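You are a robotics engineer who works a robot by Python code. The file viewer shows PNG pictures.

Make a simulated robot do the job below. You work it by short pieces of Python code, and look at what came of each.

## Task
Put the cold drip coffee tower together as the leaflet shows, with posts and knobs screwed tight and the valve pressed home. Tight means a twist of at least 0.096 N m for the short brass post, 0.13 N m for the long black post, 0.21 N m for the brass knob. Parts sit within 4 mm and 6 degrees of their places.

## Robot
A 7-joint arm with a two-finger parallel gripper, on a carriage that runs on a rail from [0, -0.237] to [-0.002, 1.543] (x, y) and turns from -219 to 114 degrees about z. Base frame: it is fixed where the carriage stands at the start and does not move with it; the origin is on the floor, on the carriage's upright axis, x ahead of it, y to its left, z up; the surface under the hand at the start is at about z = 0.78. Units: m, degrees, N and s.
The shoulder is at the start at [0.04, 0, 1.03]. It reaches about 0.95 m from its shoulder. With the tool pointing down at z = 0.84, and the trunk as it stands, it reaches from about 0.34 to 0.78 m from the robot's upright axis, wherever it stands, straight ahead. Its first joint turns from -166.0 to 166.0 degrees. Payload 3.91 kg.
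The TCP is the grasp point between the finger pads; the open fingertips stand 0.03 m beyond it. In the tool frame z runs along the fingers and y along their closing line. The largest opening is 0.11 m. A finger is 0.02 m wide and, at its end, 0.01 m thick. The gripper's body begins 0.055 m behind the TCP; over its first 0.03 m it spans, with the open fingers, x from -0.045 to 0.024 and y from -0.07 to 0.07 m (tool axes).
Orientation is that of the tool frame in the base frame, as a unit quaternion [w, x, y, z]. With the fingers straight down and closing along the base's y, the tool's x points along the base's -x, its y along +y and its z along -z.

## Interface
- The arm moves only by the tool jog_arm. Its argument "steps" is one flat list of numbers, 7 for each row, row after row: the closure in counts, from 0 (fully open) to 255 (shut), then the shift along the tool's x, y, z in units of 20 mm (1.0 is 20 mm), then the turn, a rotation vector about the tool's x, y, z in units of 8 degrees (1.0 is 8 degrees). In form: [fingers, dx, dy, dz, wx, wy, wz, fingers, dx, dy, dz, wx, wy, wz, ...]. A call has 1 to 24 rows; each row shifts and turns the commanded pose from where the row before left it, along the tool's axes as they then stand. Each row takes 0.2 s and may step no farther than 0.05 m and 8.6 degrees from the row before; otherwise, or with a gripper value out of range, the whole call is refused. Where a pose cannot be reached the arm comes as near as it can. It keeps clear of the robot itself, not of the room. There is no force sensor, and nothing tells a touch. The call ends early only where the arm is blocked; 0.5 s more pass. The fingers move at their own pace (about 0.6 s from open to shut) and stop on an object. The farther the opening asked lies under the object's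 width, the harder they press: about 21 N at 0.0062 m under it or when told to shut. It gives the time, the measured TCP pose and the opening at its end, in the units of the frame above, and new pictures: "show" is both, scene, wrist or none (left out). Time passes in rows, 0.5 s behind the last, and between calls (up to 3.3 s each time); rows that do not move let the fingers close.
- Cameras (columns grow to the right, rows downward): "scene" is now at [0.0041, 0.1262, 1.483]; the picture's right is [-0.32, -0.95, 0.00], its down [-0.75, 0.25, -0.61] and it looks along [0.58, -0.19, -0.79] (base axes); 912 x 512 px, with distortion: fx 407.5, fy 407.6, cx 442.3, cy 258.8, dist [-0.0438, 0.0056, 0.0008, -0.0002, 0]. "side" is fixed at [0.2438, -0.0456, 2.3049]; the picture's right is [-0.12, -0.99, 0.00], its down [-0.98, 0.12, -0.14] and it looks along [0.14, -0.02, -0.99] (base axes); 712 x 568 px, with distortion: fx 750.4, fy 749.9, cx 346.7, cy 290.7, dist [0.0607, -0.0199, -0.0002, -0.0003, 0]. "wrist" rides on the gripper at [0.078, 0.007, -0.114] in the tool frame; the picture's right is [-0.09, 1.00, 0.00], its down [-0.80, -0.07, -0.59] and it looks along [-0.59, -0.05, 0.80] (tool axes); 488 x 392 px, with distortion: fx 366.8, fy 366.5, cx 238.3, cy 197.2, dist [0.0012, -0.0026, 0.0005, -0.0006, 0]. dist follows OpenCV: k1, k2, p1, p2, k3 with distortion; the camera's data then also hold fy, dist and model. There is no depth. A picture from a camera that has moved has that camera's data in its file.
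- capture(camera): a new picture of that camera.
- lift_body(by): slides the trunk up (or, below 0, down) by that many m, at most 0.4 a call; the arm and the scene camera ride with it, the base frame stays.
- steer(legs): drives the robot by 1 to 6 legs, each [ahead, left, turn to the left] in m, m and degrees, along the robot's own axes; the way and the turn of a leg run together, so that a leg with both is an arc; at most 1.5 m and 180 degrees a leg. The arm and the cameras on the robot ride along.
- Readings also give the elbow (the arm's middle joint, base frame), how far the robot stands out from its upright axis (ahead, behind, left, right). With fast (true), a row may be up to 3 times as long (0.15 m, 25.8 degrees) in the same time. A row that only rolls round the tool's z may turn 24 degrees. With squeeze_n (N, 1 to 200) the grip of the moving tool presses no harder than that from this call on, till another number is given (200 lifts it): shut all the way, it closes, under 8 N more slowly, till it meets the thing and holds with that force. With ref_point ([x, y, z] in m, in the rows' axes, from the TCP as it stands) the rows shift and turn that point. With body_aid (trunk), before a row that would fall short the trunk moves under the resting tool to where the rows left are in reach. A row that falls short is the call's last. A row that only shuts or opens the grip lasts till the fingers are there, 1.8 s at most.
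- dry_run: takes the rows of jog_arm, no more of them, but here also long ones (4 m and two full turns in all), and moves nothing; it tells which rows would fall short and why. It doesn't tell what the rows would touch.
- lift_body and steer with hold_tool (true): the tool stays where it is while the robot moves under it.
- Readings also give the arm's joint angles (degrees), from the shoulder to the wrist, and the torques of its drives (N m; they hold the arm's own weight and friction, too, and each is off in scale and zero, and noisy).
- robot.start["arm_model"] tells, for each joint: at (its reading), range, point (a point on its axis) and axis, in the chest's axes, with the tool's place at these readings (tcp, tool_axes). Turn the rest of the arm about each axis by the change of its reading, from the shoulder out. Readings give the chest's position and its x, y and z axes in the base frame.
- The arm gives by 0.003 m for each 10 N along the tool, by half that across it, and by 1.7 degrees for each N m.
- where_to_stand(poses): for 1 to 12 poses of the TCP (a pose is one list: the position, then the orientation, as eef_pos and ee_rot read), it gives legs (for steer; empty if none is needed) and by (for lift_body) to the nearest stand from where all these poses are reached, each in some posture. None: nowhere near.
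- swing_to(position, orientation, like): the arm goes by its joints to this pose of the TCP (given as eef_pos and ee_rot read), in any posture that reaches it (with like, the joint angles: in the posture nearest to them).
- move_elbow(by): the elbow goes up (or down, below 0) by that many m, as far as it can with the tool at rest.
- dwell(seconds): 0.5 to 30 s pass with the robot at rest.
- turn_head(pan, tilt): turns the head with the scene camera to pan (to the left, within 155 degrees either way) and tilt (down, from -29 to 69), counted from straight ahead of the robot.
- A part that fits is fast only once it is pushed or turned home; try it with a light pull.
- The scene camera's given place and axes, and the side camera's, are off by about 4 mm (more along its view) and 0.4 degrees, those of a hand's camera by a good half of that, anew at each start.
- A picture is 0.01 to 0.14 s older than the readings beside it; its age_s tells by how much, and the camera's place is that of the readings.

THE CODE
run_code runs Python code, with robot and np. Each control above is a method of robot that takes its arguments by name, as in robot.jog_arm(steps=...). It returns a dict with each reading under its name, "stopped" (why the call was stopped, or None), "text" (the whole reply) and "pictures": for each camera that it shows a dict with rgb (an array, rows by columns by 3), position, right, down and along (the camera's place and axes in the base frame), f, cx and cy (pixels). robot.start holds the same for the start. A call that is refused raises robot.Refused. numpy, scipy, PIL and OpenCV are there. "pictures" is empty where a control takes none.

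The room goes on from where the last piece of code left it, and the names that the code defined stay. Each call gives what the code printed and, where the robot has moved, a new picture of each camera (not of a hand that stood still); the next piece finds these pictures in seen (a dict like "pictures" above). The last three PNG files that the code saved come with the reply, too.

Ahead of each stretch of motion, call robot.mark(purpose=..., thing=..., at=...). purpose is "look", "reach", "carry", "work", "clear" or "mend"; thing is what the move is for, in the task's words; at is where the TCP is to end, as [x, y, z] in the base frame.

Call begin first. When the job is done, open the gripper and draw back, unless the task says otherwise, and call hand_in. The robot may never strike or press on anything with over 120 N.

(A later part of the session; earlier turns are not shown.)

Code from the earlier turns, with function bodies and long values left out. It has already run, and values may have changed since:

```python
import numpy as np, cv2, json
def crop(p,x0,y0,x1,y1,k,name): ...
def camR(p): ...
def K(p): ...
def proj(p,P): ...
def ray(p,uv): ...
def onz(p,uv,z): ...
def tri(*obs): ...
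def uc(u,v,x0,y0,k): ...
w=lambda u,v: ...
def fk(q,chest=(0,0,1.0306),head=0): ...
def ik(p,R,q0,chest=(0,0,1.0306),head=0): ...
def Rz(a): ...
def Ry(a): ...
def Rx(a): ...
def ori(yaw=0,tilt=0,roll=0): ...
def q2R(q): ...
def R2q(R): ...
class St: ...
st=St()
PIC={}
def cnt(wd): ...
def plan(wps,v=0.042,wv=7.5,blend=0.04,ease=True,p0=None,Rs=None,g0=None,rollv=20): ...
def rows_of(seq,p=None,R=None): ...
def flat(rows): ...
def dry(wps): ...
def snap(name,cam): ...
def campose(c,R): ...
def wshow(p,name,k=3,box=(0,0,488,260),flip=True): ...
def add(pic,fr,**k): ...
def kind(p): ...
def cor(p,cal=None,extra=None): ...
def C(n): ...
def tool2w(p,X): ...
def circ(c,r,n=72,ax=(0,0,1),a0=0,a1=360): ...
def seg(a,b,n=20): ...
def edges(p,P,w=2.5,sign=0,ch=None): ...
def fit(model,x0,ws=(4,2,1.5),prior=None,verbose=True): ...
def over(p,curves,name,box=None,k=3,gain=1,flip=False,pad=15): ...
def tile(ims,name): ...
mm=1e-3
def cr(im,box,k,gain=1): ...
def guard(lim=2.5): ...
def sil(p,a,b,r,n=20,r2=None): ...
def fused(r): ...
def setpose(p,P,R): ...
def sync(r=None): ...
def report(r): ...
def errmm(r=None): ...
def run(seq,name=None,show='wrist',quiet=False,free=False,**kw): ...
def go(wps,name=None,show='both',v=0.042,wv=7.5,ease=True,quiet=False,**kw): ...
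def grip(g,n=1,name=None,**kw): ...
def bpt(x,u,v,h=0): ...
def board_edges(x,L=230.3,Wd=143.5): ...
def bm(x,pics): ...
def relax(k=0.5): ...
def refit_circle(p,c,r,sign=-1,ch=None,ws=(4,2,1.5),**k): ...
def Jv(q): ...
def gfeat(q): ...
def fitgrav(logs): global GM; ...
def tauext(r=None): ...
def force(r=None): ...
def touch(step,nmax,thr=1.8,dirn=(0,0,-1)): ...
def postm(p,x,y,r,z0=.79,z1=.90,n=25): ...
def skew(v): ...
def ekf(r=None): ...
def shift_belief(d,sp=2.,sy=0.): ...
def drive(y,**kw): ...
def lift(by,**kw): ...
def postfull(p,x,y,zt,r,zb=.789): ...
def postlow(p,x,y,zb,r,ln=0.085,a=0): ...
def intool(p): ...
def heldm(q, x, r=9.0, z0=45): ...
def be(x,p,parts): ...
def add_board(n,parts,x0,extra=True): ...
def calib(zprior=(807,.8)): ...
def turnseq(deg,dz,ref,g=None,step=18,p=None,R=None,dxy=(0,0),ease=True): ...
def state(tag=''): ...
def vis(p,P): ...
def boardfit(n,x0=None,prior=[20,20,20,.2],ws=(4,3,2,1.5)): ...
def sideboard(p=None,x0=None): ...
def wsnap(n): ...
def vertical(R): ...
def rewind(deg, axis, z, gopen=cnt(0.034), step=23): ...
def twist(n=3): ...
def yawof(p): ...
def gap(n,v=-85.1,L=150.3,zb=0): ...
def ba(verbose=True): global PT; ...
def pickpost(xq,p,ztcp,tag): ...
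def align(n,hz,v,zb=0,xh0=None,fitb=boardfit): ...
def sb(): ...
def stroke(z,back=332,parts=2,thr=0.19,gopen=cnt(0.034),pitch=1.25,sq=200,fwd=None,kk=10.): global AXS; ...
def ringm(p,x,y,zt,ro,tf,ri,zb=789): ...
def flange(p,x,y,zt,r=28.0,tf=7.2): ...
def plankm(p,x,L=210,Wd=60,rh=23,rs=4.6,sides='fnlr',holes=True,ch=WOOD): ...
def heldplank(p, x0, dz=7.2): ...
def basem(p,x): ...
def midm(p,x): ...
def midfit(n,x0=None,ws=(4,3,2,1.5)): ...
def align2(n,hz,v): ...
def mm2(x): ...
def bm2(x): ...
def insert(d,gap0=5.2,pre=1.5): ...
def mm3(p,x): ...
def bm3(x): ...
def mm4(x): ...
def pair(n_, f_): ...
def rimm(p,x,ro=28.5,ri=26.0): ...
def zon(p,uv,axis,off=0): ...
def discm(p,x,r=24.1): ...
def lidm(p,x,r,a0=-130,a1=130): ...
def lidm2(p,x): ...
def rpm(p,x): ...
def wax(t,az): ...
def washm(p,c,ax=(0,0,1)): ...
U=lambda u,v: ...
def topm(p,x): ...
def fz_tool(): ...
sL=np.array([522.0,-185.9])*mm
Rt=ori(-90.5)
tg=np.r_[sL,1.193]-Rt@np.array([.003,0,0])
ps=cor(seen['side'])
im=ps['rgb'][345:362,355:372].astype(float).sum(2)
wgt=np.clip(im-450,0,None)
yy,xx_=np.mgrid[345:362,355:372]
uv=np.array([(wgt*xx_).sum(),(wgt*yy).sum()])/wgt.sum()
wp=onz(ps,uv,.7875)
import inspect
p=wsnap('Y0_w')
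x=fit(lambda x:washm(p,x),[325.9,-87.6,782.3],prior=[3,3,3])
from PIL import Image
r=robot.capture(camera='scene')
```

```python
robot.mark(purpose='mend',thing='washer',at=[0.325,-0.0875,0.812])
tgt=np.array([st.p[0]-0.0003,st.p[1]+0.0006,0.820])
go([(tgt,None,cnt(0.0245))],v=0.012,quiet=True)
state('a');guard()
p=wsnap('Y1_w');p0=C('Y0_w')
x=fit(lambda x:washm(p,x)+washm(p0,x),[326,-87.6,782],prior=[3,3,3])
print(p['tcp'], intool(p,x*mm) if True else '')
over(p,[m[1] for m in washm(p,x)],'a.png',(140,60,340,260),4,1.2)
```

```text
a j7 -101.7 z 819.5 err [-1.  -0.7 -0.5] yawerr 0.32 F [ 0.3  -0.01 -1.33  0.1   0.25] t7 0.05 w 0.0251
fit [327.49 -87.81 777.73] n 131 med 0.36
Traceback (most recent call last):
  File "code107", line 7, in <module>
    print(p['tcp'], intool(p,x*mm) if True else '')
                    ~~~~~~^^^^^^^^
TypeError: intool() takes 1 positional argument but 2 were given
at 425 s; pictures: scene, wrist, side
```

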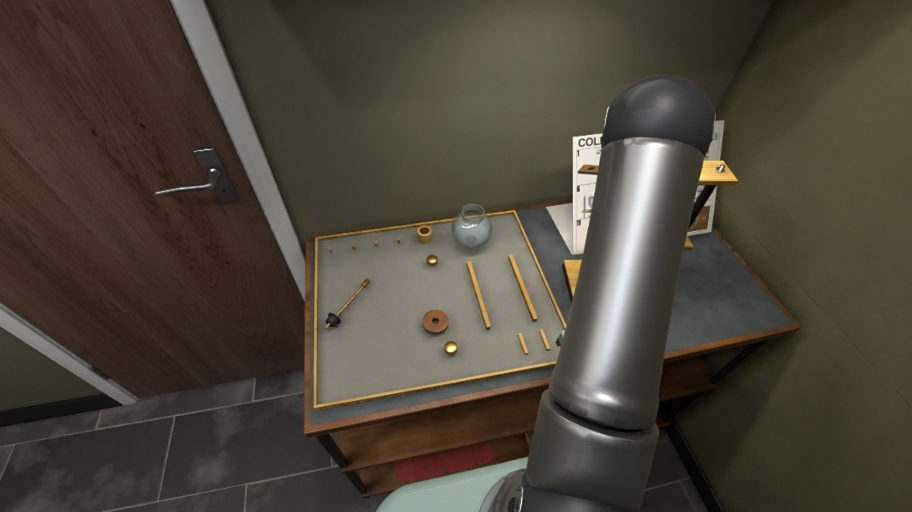

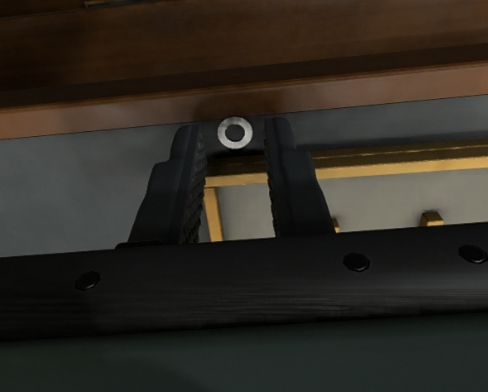

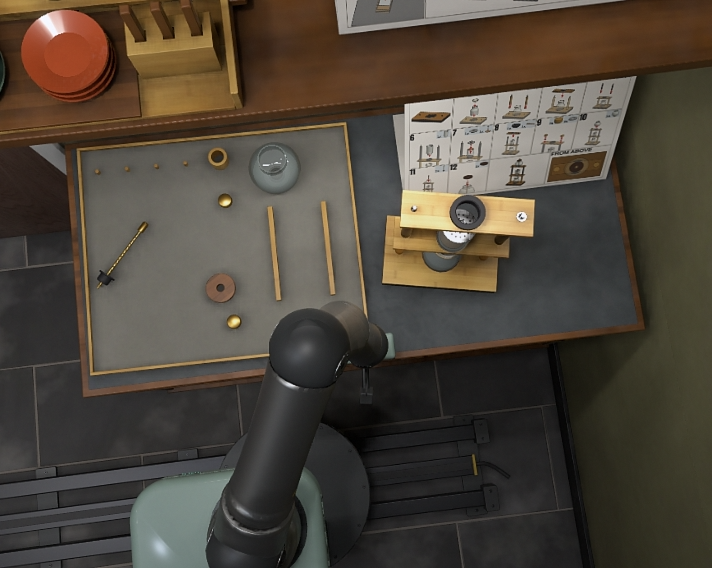

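```python
x1=fit(lambda x:washm(p,x),[326,-87.6,782],prior=[3,3,3])
print(p['tcp'], p['Rt'].T@(x1*mm-p['tcp'])*1e3)
over(p,[m[1] for m in washm(p,x1)],'a.png',(160,80,320,240),5,1.6)
```

```text
fit [325.32 -87.62 781.52] n 67 med 0.11
[ 0.3243 -0.0878  0.8195] [-1.0119  0.3046 38.0042]
a.png box (160, 80, 320, 240) k 5
at 425 s; pictures: a.png
```

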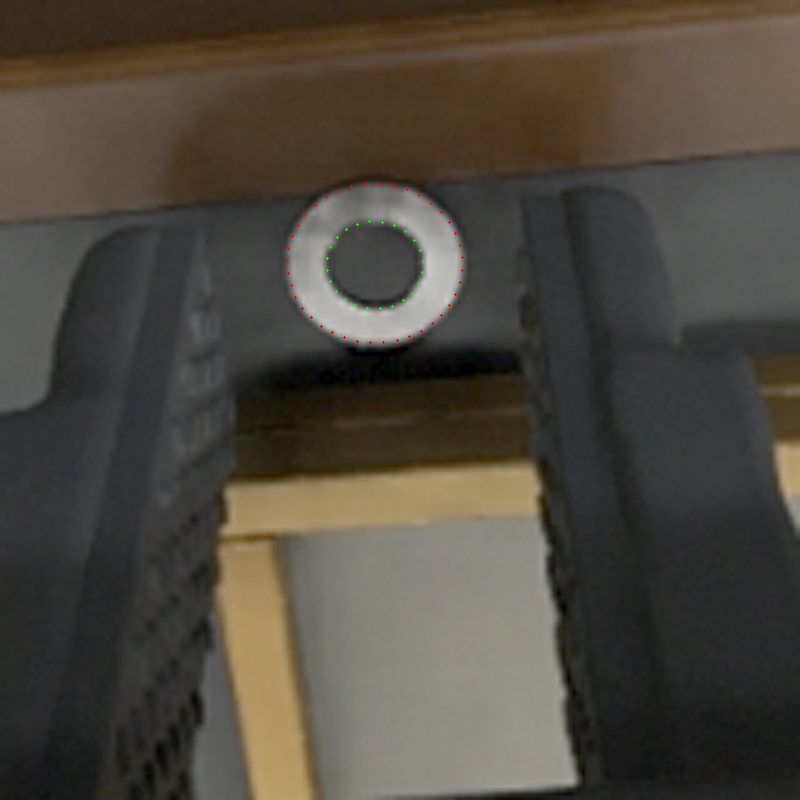

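```python
go([(st.p+np.array([0.3,0.2,-6.0])*mm,)],v=0.004,quiet=True);state('b')
ok=touch(1.0,7,thr=1.2);print(ok)
p=wsnap('Y2_w')
x1=fit(lambda x:washm(p,x),[325.3,-87.6,781.5],prior=[3,3,3])
print(p['tcp'], p['Rt'].T@(x1*mm-p['tcp'])*1e3)
over(p,[m[1] for m in washm(p,x1)],'a.png',(160,80,320,240),5,1.6)
```

```text
b j7 -102.8 z 813.9 err [-0.6 -0.  -0.1] yawerr 0.28 F [-0.66  0.75 -1.71 -0.22 -0.19] t7 -0.08 w 0.0251
  z cmd 813.0 err [-0.9 -0.4 -0.5] F [-1.73  0.24  1.23  0.11  0.04 -0.03]
True
fit [324.98 -88.49 781.69] n 58 med 0.12
[ 0.3247 -0.0878  0.8124] [-0.2327 -0.5385 30.7095]
a.png box (160, 80, 320, 240) k 5
at 426 s; pictures: scene, wrist, side, a.png
```

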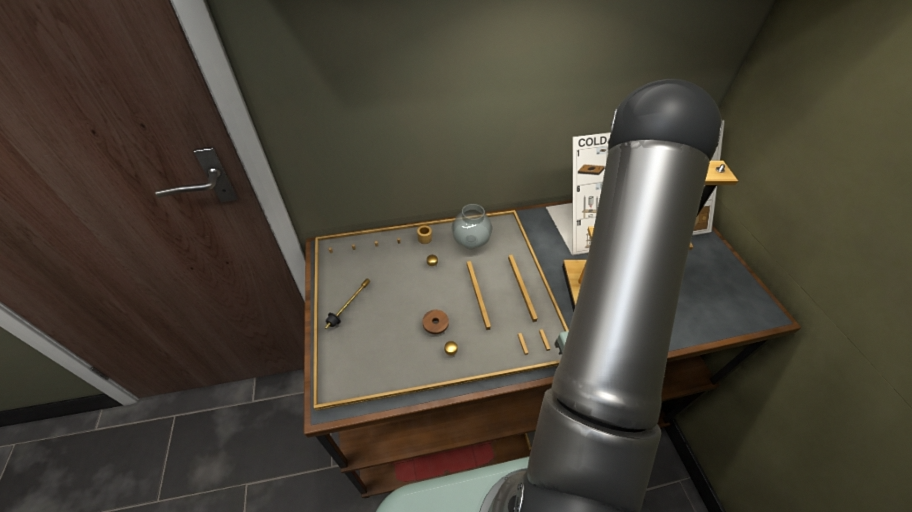

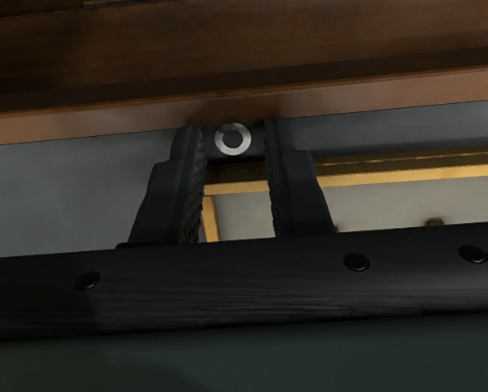

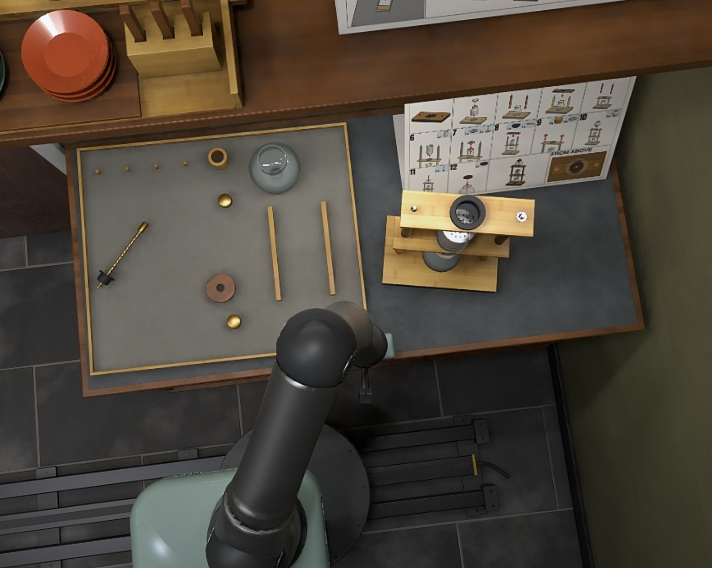

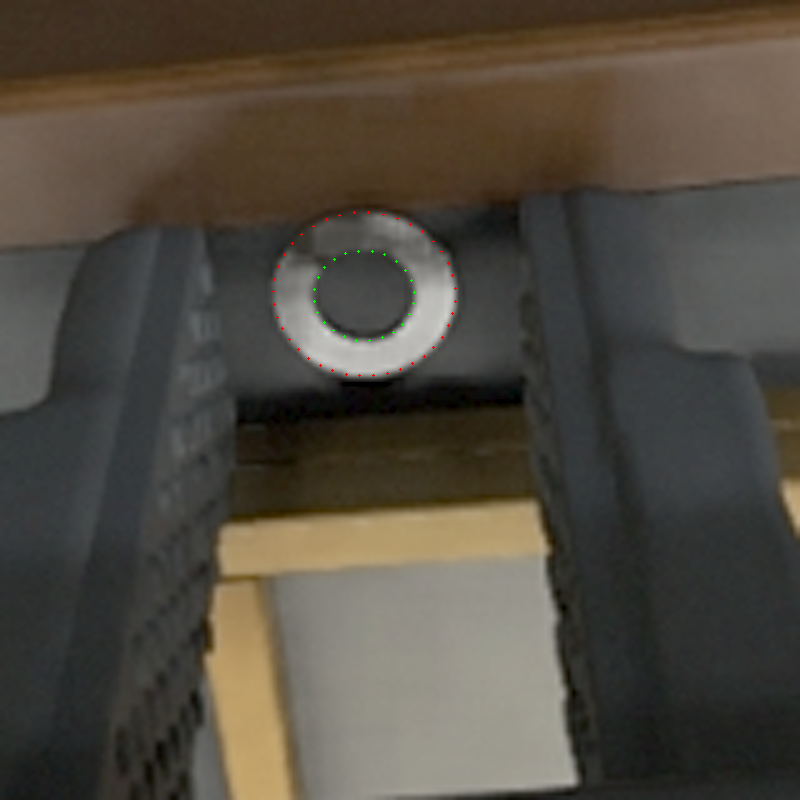

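```python
ok=touch(0.9,5,thr=2.3);print(ok)
p=wsnap('Y3_w')
x1=fit(lambda x:washm(p,x),[325.3,-88.3,781.5],prior=[3,3,3])
print(p['tcp'], p['Rt'].T@(x1*mm-p['tcp'])*1e3)
over(p,[m[1] for m in washm(p,x1)],'a.png',(160,80,320,240),5,1.6)
```

```text
z cmd 812.1 err [-0.7 -0.3 -0.6] F [-1.06  0.38  2.03  0.03  0.07  0.02]
  z cmd 811.2 err [-0.7 -0.3  0.4] F [ 0.09  0.1  -1.62  0.01 -0.08  0.04]
  z cmd 810.3 err [-0.4  0.1  0.6] F [-0.02  0.24  1.84  0.03  0.04  0.  ]
  z cmd 809.4 err [-0.4  0.2  1.5] F [ 0.19  0.29  4.73 -0.17 -0.09  0.04]
True
fit [325.34 -87.76 782.73] n 58 med 0.13
[ 0.3252 -0.0871  0.8107] [-0.1023 -0.6029 27.9825]
a.png box (160, 80, 320, 240) k 5
at 428 s; pictures: scene, wrist, side, a.png
```

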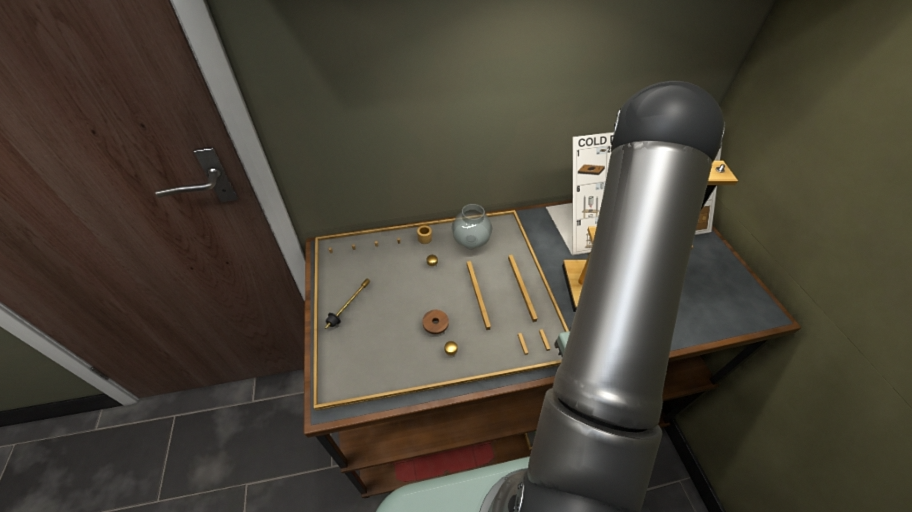

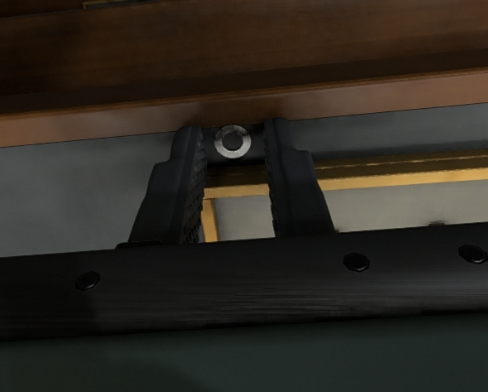

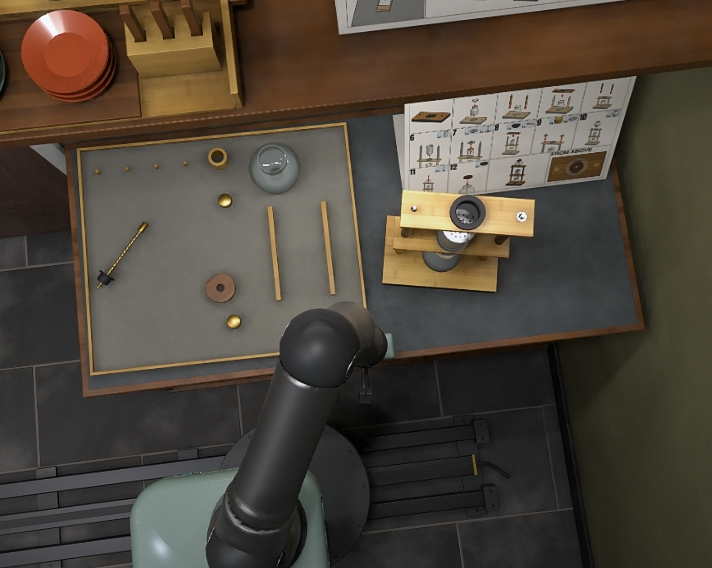

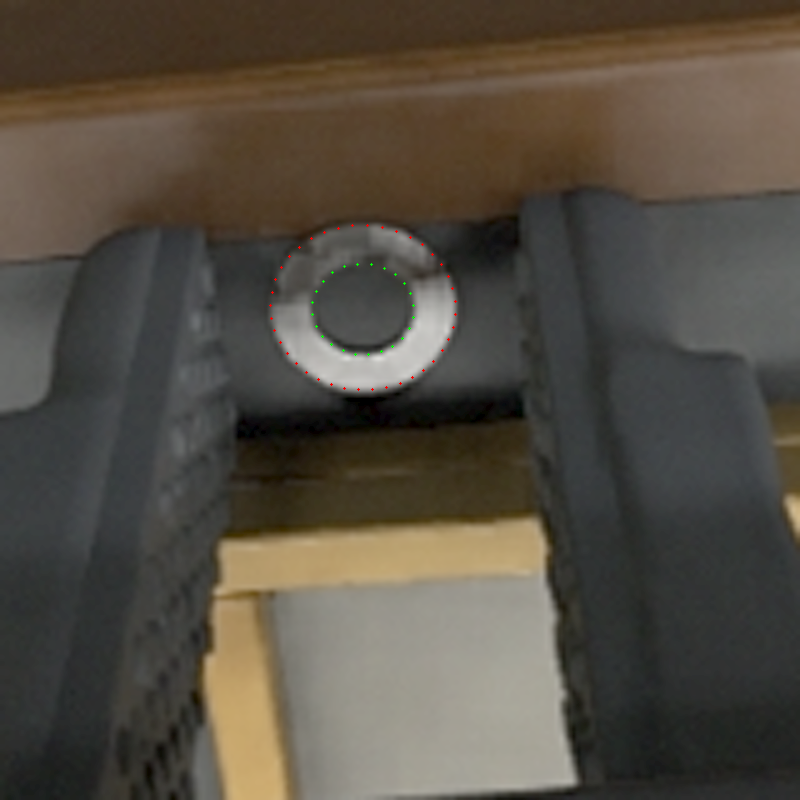

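```python
run([(np.r_[st.p[:2],0.8108],st.R,st.g)],quiet=True)
run([(st.p,st.R,255)],quiet=True,squeeze_n=12);state('shut')
p=wsnap('Y4_w')
x1=fit(lambda x:washm(p,x),[325.3,-87.3,782.5],prior=[3,3,3])
print(p['tcp'], p['Rt'].T@(x1*mm-p['tcp'])*1e3)
over(p,[m[1] for m in washm(p,x1)],'a.png',(160,80,320,240),5,1.6)
```

```text
shut j7 -103.6 z 810.1 err [-0.7 -0.2 -0.7] yawerr -0.22 F [-0.56 -0.2   0.1   0.11 -0.17] t7 -0.06 w 0.0144
fit [325.81 -87.63 782.77] n 60 med 0.13
[ 0.3253 -0.0875  0.8106] [-0.4598 -0.0003 27.7958]
a.png box (160, 80, 320, 240) k 5
at 429 s; pictures: scene, wrist, side, a.png
```

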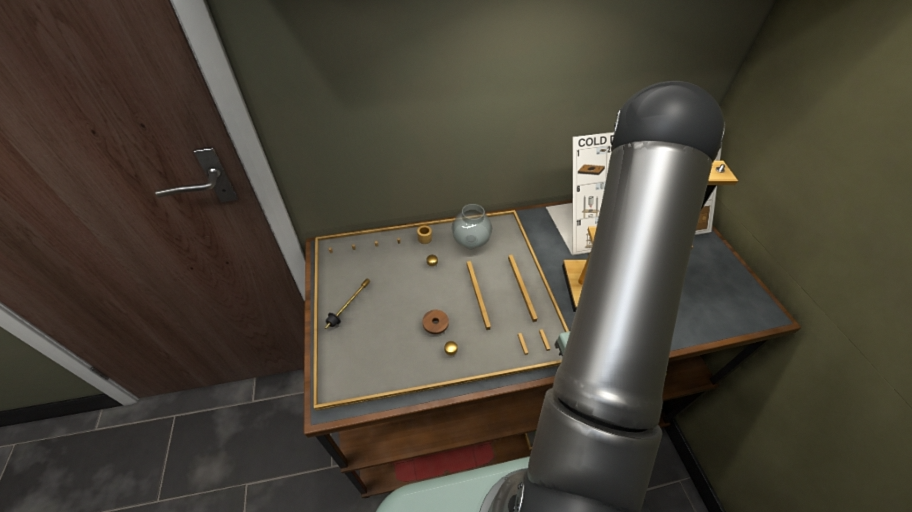

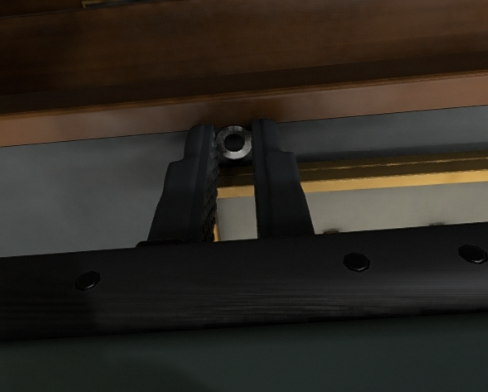

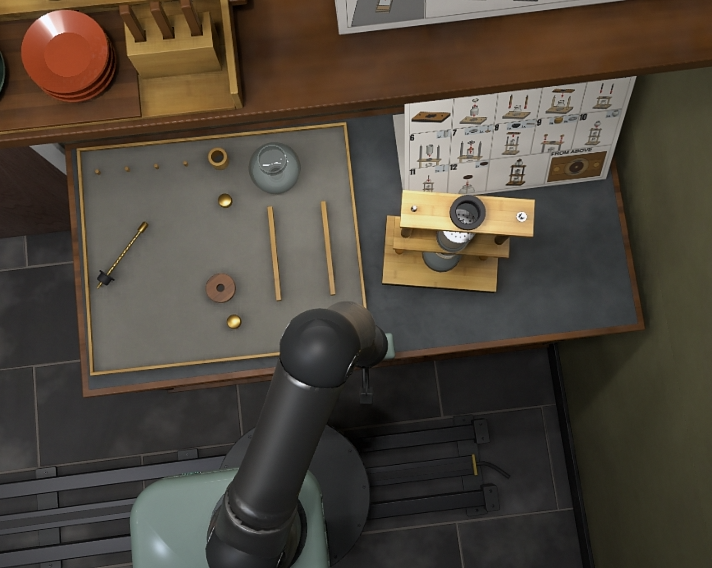

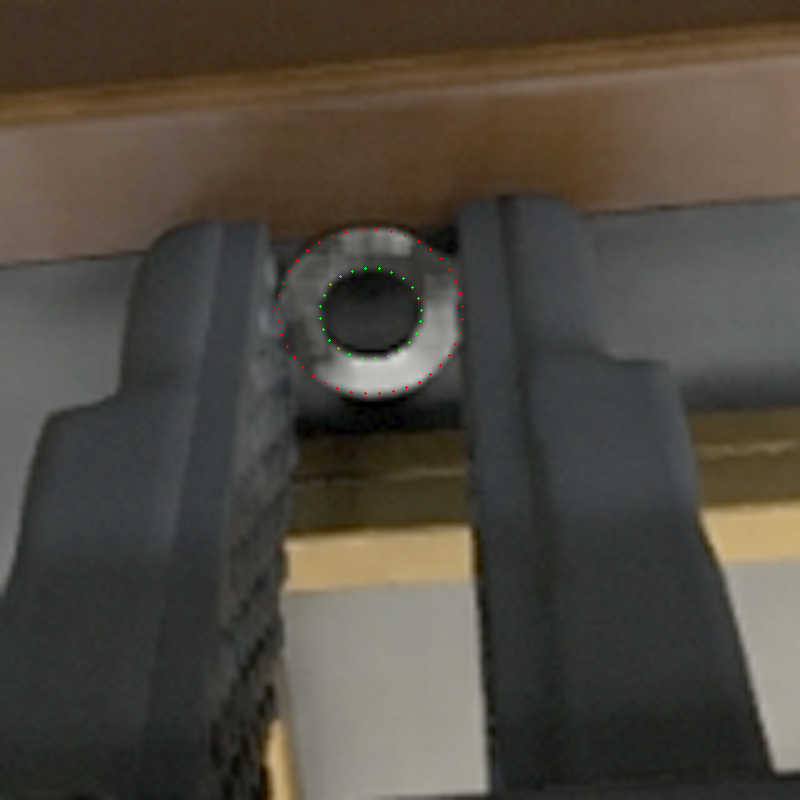

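```python
robot.mark(purpose='carry',thing='washer',at=[0.522,-0.186,1.171])
W=p['Rt'].T@(x1*mm-p['tcp'])
wps=[(np.array([0.326,-0.088,0.85]),None,None,0.02),(np.array([0.375,-0.11,1.08]),ori(-8,0,0),None),(np.array([0.43,-0.14,1.195]),ori(-15,0,0),None),(np.array([0.521,-0.186,1.200]),ori(-20,0,0),None,0.03)]
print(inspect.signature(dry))
seq=plan(wps);print(len(seq))
r=robot.dry_run(steps=flat(rows_of(seq)));print(r['text'][:600])
```

```text
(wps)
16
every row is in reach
at 429 s; pictures: scene, wrist, side
```

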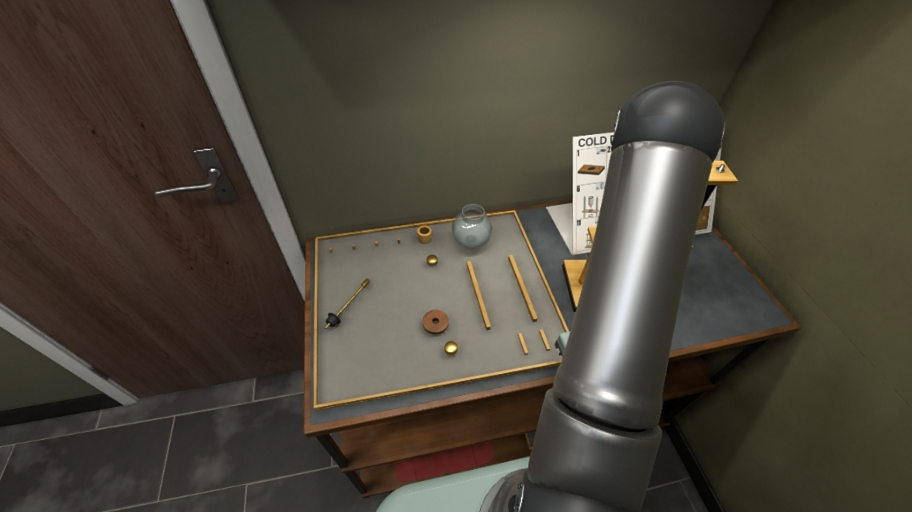

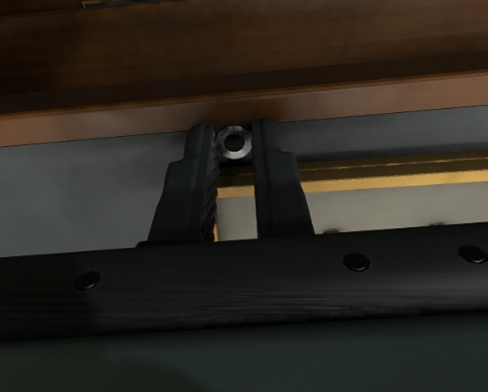

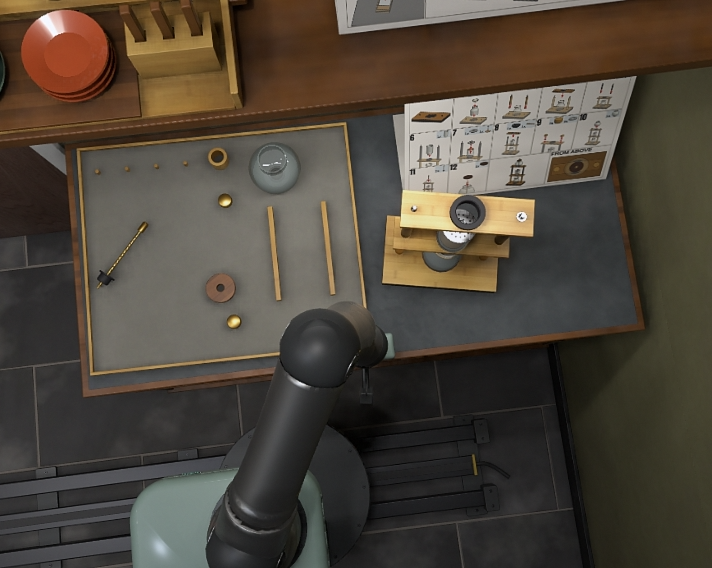

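```python
run(seq);ekf();state('hover')
p=wsnap('Y5_w')
c0=(p['tcp']+p['Rt']@W)*1e3
x1=fit(lambda x:washm(p,x),c0,prior=[3,3,3])
print(p['tcp'], p['Rt'].T@(x1*mm-p['tcp'])*1e3)
SL=np.array([522.2,-185.8,1152.5])
over(p,[m[1] for m in washm(p,x1)]+[circ(SL*mm,.004,24),circ(np.r_[SL[:2],1142]*mm,.0045,24)],'a.png',(160,60,320,220),5,1.2)
```

```text
t 433.0 pos [ 521.2 -186.2 1199.7] err [ 0.2 -0.2 -0.3] rot [-0.19  0.21 -0.13] w 0.0144 q [0.4, 39.2, -56.9, 74.3, 32.0, 82.9, -34.4] tau [-0.25, -17.98, -5.12, -7.87, 0.14, -0.09, -0.11]
hover j7 -34.4 z 1199.7 err [ 0.1 -0.1 -0.2] yawerr 0.12 F [ 0.77 -0.04 -0.35  0.03  0.16] t7 0.03 w 0.0144
fit [ 521.39 -185.85 1172.25] n 61 med 0.14
[ 0.5211 -0.1857  1.2   ] [-0.4271  0.0527 27.735 ]
a.png box (160, 60, 320, 220) k 5
at 433 s; pictures: scene, wrist, side, a.png
```

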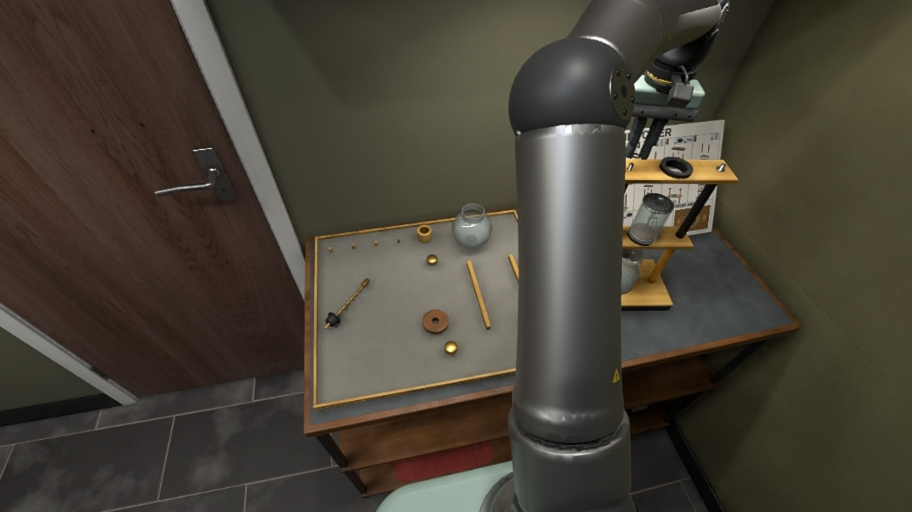

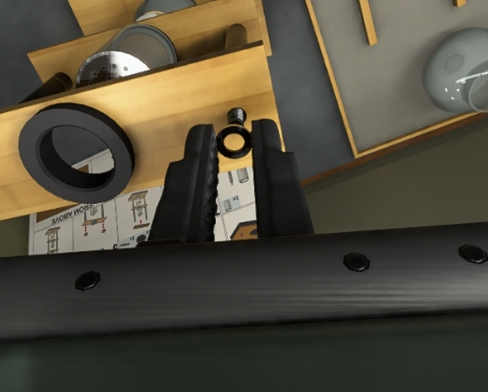

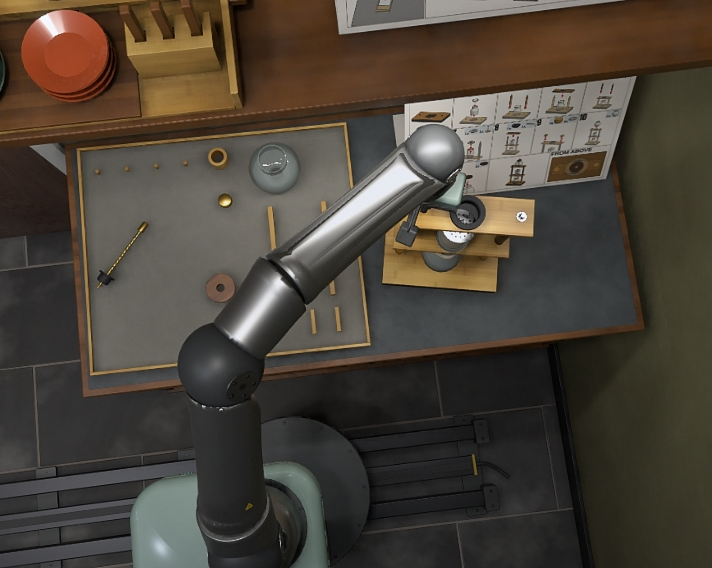

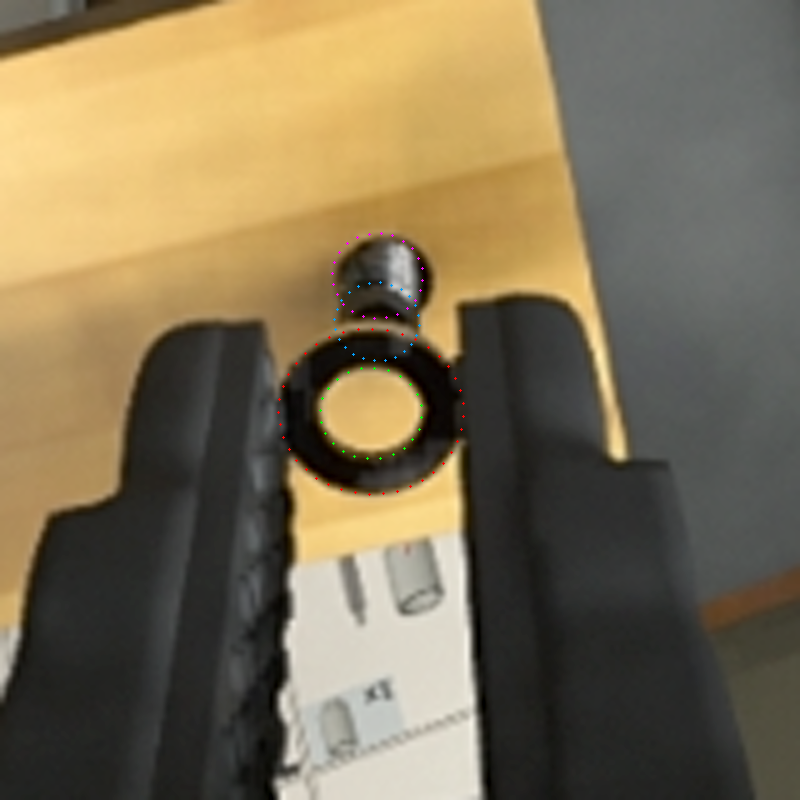

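```python
over(p,[circ(SL*mm,.004,24),circ(np.r_[SL[:2],1142]*mm,.0045,24)],'a.png',(215,95,260,165),14,1.3)
```

```text
a.png box (215, 95, 260, 165) k 14
at 433 s; pictures: a.png
```

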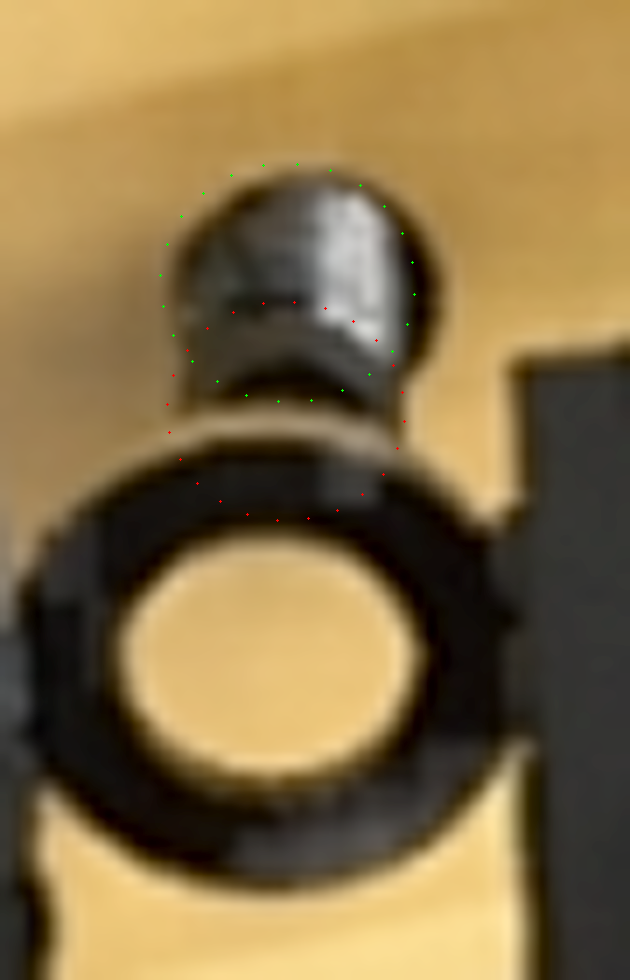

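```python
d=np.r_[SL[:2]+[0,0.1]-x1[:2],1155.5-x1[2]]
go([(st.p+d*mm,)],v=0.008,quiet=True);state('c');guard()
p=wsnap('Y6_w')
c0=(p['tcp']+p['Rt']@W)*1e3
x1=fit(lambda x:washm(p,x),c0,prior=[3,3,3])
print(p['tcp'], p['Rt'].T@(x1*mm-p['tcp'])*1e3)
over(p,[m[1] for m in washm(p,x1)]+[circ(SL*mm,.004,24),circ(np.r_[SL[:2],1142]*mm,.0045,24)],'a.png',(210,110,260,170),14,1.5)
```

```text
c j7 -34.9 z 1183.3 err [0.  0.1 0.2] yawerr 0.05 F [-0.29  0.29 -0.9  -0.08 -0.13] t7 -0.04 w 0.0144
fit [ 522.4  -186.05 1155.22] n 56 med 0.18
[ 0.5219 -0.1857  1.1833] [-0.6778 -0.0123 28.0825]
a.png box (210, 110, 260, 170) k 14
at 435 s; pictures: scene, wrist, side, a.png
```

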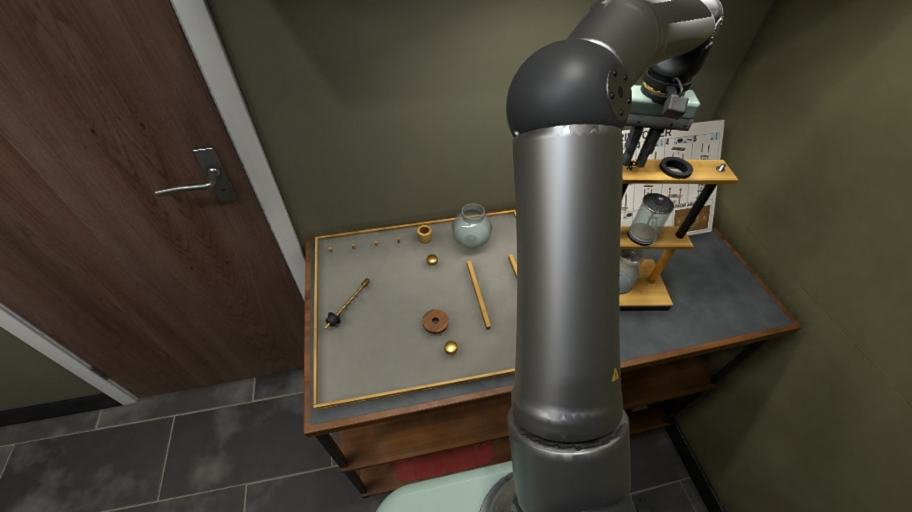

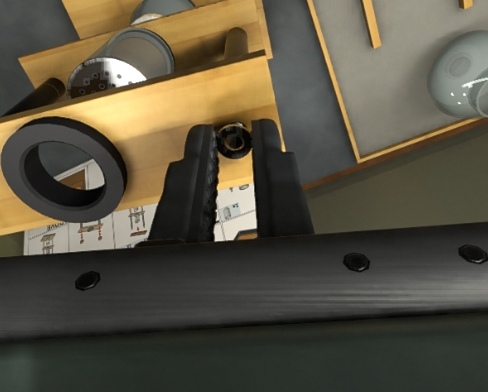

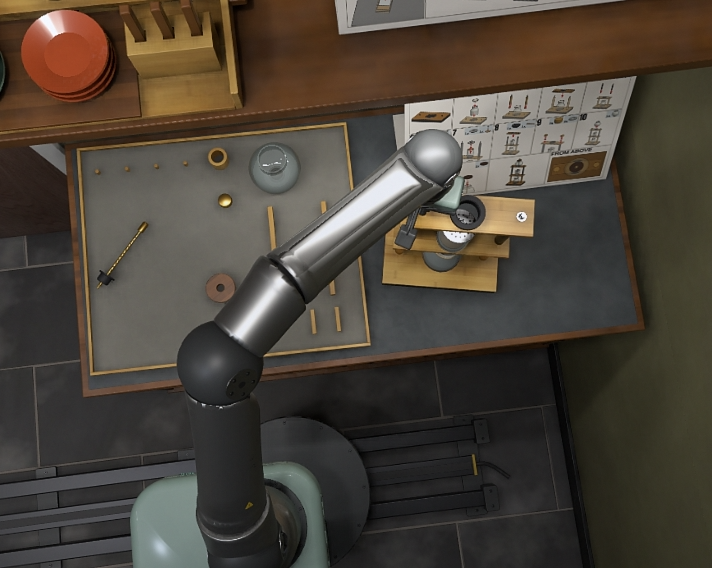

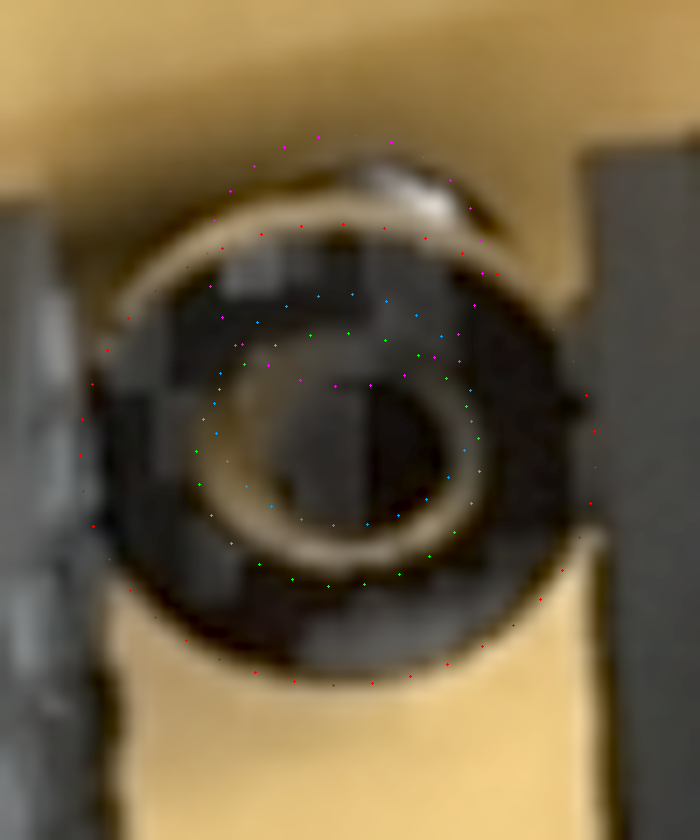

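```python
b=st.p+st.R@np.array([0,0.4,0])*mm
go([(b+np.array([0,0,-5])*mm,)],v=0.003,quiet=True);f=state('d')
if f[2]<2.5:
    go([(np.r_[b[:2],1.1728],)],v=0.004,quiet=True);f=state('e')
    if f[2]<1.5: touch(1.0,3,thr=1.8)
p=wsnap('Y7_w')
cr(p,(190,100,280,190),9,1.5).save('a.png')
```

```text
d j7 -35.6 z 1180.1 err [-0.2  0.1  2. ] yawerr 0.03 F [ 0.11  0.48  1.62 -0.04 -0.22] t7 -0.02 w 0.0144
e j7 -35.7 z 1174.1 err [-0.3 -0.1  1.3] yawerr 0.02 F [ 0.15  0.25  1.5   0.02 -0.06] t7 0.0 w 0.0144
  z cmd 1171.8 err [-0.  -0.2  0.6] F [ 0.59 -0.24  0.93  0.11  0.13 -0.04]
  z cmd 1170.8 err [ 0.2 -0.4  0.5] F [ 0.42  0.15  0.65  0.01  0.1  -0.04]
  z cmd 1169.8 err [ 0.4 -0.4  1.2] F [-0.02  0.01  1.6  -0.02  0.05  0.01]
Traceback (most recent call last):
  File "code116", line 7, in <module>
    cr(p,(190,100,280,190),9,1.5).save('a.png')
    ^^^^^^^^^^^^^^^^^^^^^^^^^^^^^^^^^^
AttributeError: 'numpy.ndarray' object has no attribute 'save'. Did you mean: 'ravel'?
at 438 s; pictures: scene, wrist, side
```

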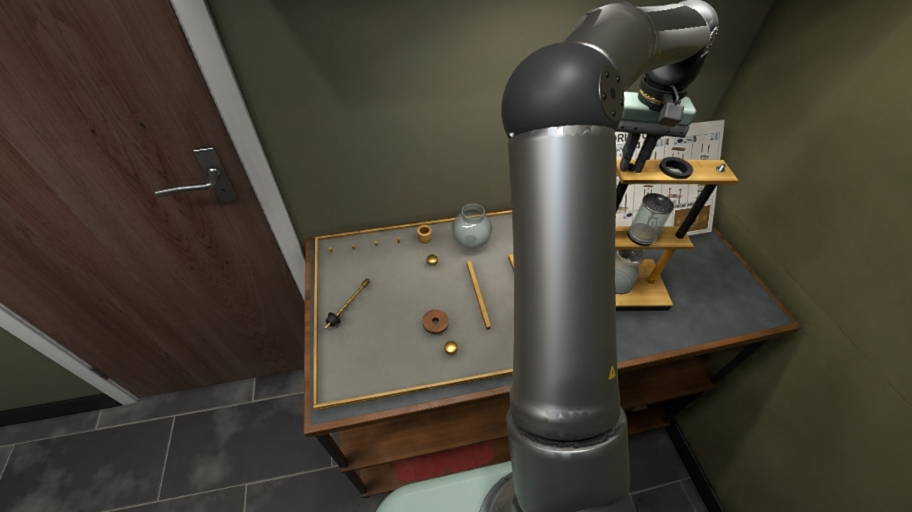

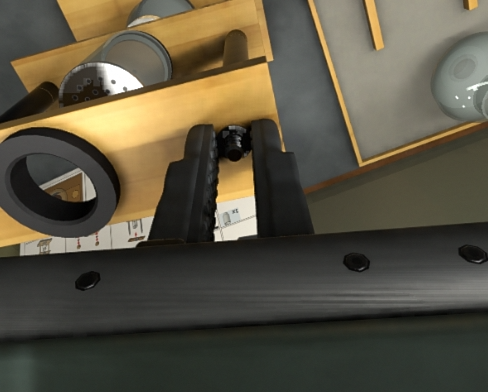

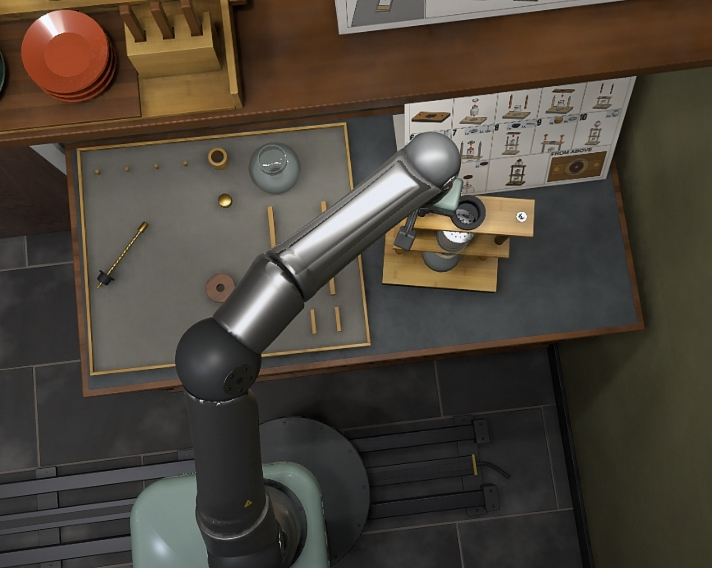

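```python
def sv(a,n='a.png'): Image.fromarray(np.uint8(np.clip(a,0,255))).save(n)
sv(cr(p,(190,100,280,190),9,1.6))
sc=robot.capture(camera='scene')['pictures']['scene'];sd=robot.capture(camera='side')['pictures']['side']
PIC['Y8_s']=sc;PIC['Y8_d']=sd
sv(np.hstack([cr(sc,(410,300,480,370),9,1.2),cr(sc,(400,215,470,285),9,1.2)]),'b.png')
sv(np.hstack([cr(sd,(195,268,265,338),9,1.2),cr(sd,(190,145,260,215),9,1.2)]),'c.png')
```

```text
at 438 s; pictures: a.png, b.png, c.png
```

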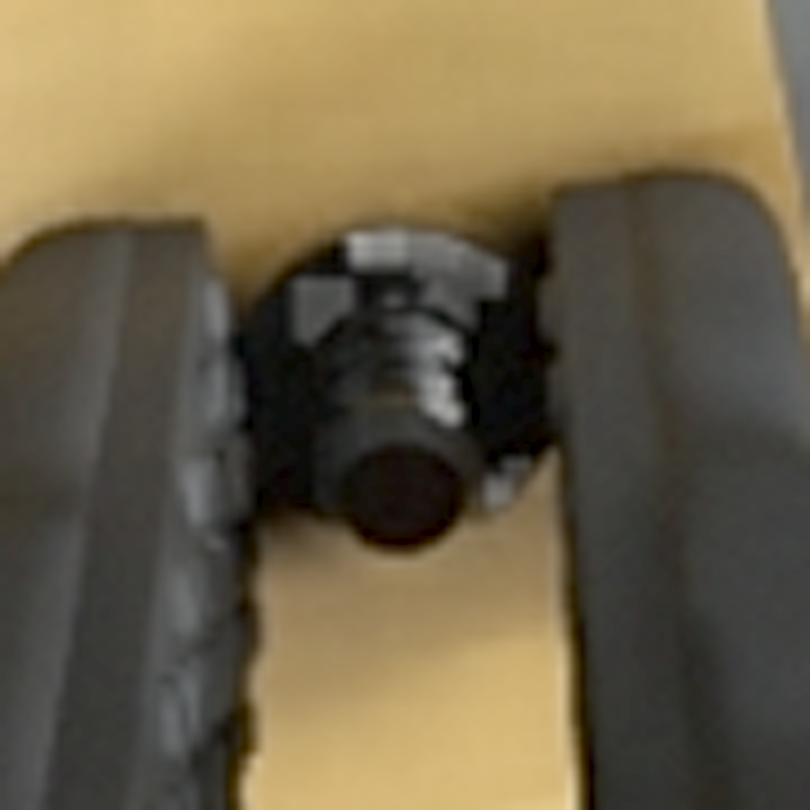

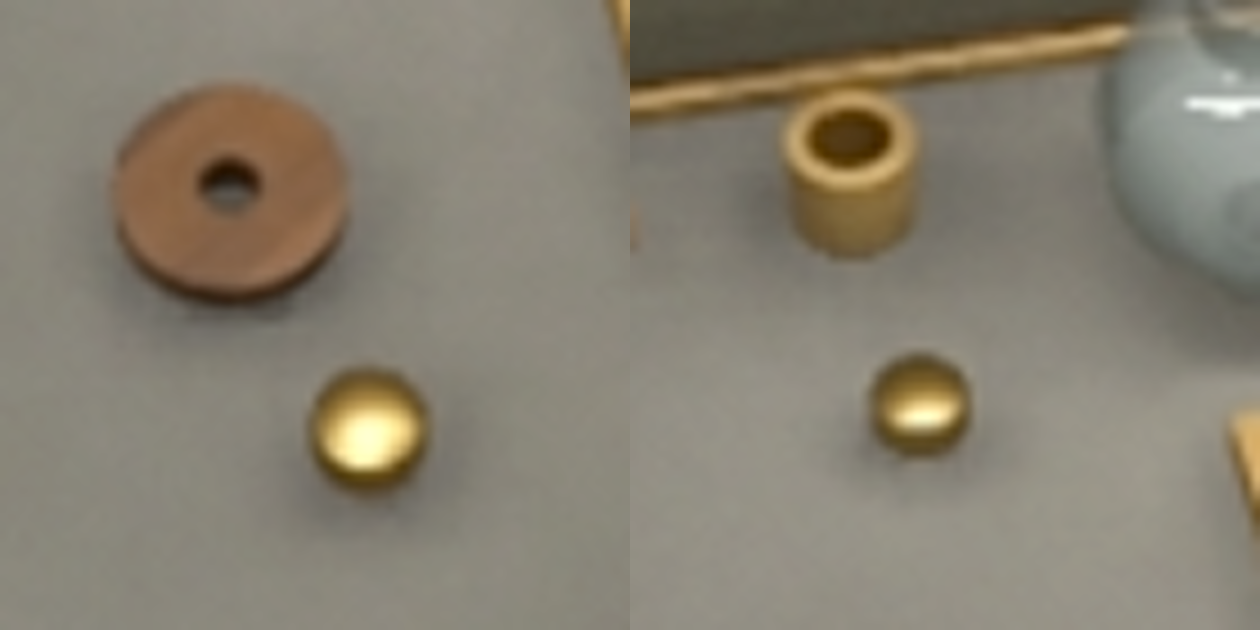

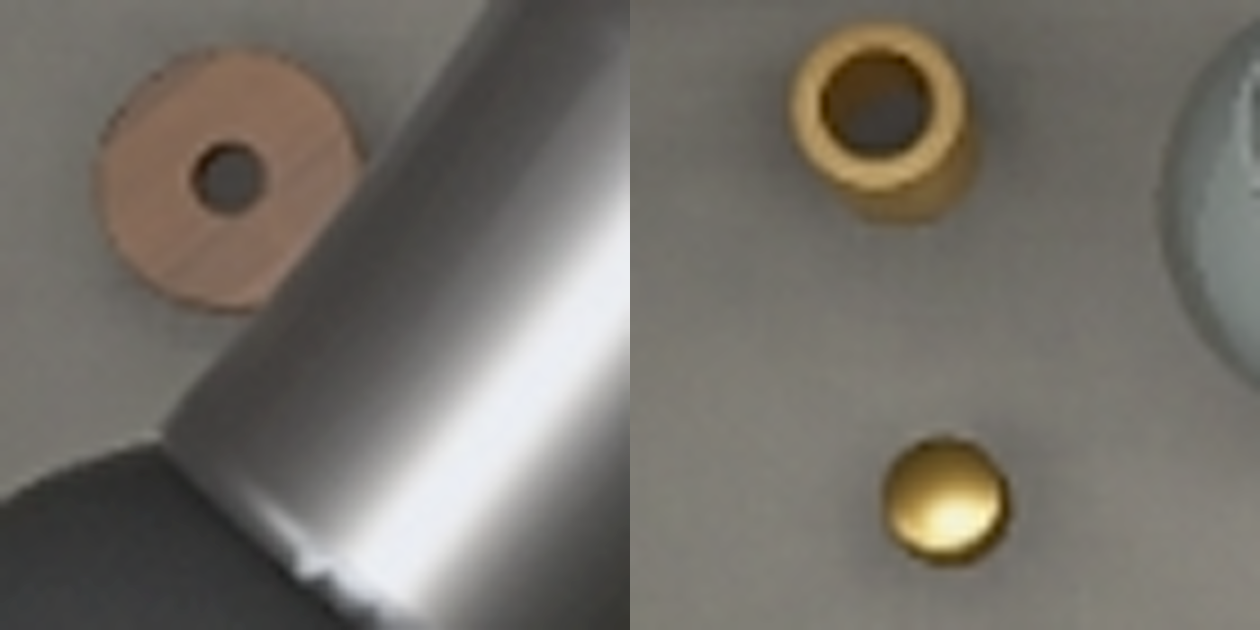

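```python
robot.mark(purpose='clear',thing='washer',at=[0.52,-0.18,1.20])
run([(st.p+[0,0,0.001],st.R,cnt(0.026))],quiet=True,squeeze_n=200)
go([(st.p+[0,0,0.028],None,None,0.014)],quiet=True)
p=wsnap('Y9_w');sv(cr(p,(190,70,290,170),8,1.3))
robot.mark(purpose='reach',thing='brass knob',at=[0.418,0.163,0.825])
go([(np.array([0.49,-0.10,1.20]),ori(-15,0,0),cnt(0.035)),(np.array([0.43,0.08,1.06]),ori(0,0,0),cnt(0.048)),(np.array([0.418,0.163,0.92]),ori(10,0,0),None),(np.array([0.418,0.163,0.875]),ori(10,0,0),None,0.025)])
ekf();p=wsnap('Z0_w');sv(cr(p,(170,30,310,170),6,1.2),'b.png')
```

```text
t 443.0 pos [417.4 163.7 874.8] err [-0.6  0.7 -0.2] rot [-0.23  0.17 -0.03] w 0.0475 q [-28.9, 39.9, -26.8, 129.7, 51.3, 21.5, -51.6] tau [0.18, -15.1, -2.12, -3.29, 0.12, -0.05, -0.11]
at 443 s; pictures: scene, wrist, side, a.png, b.png
```

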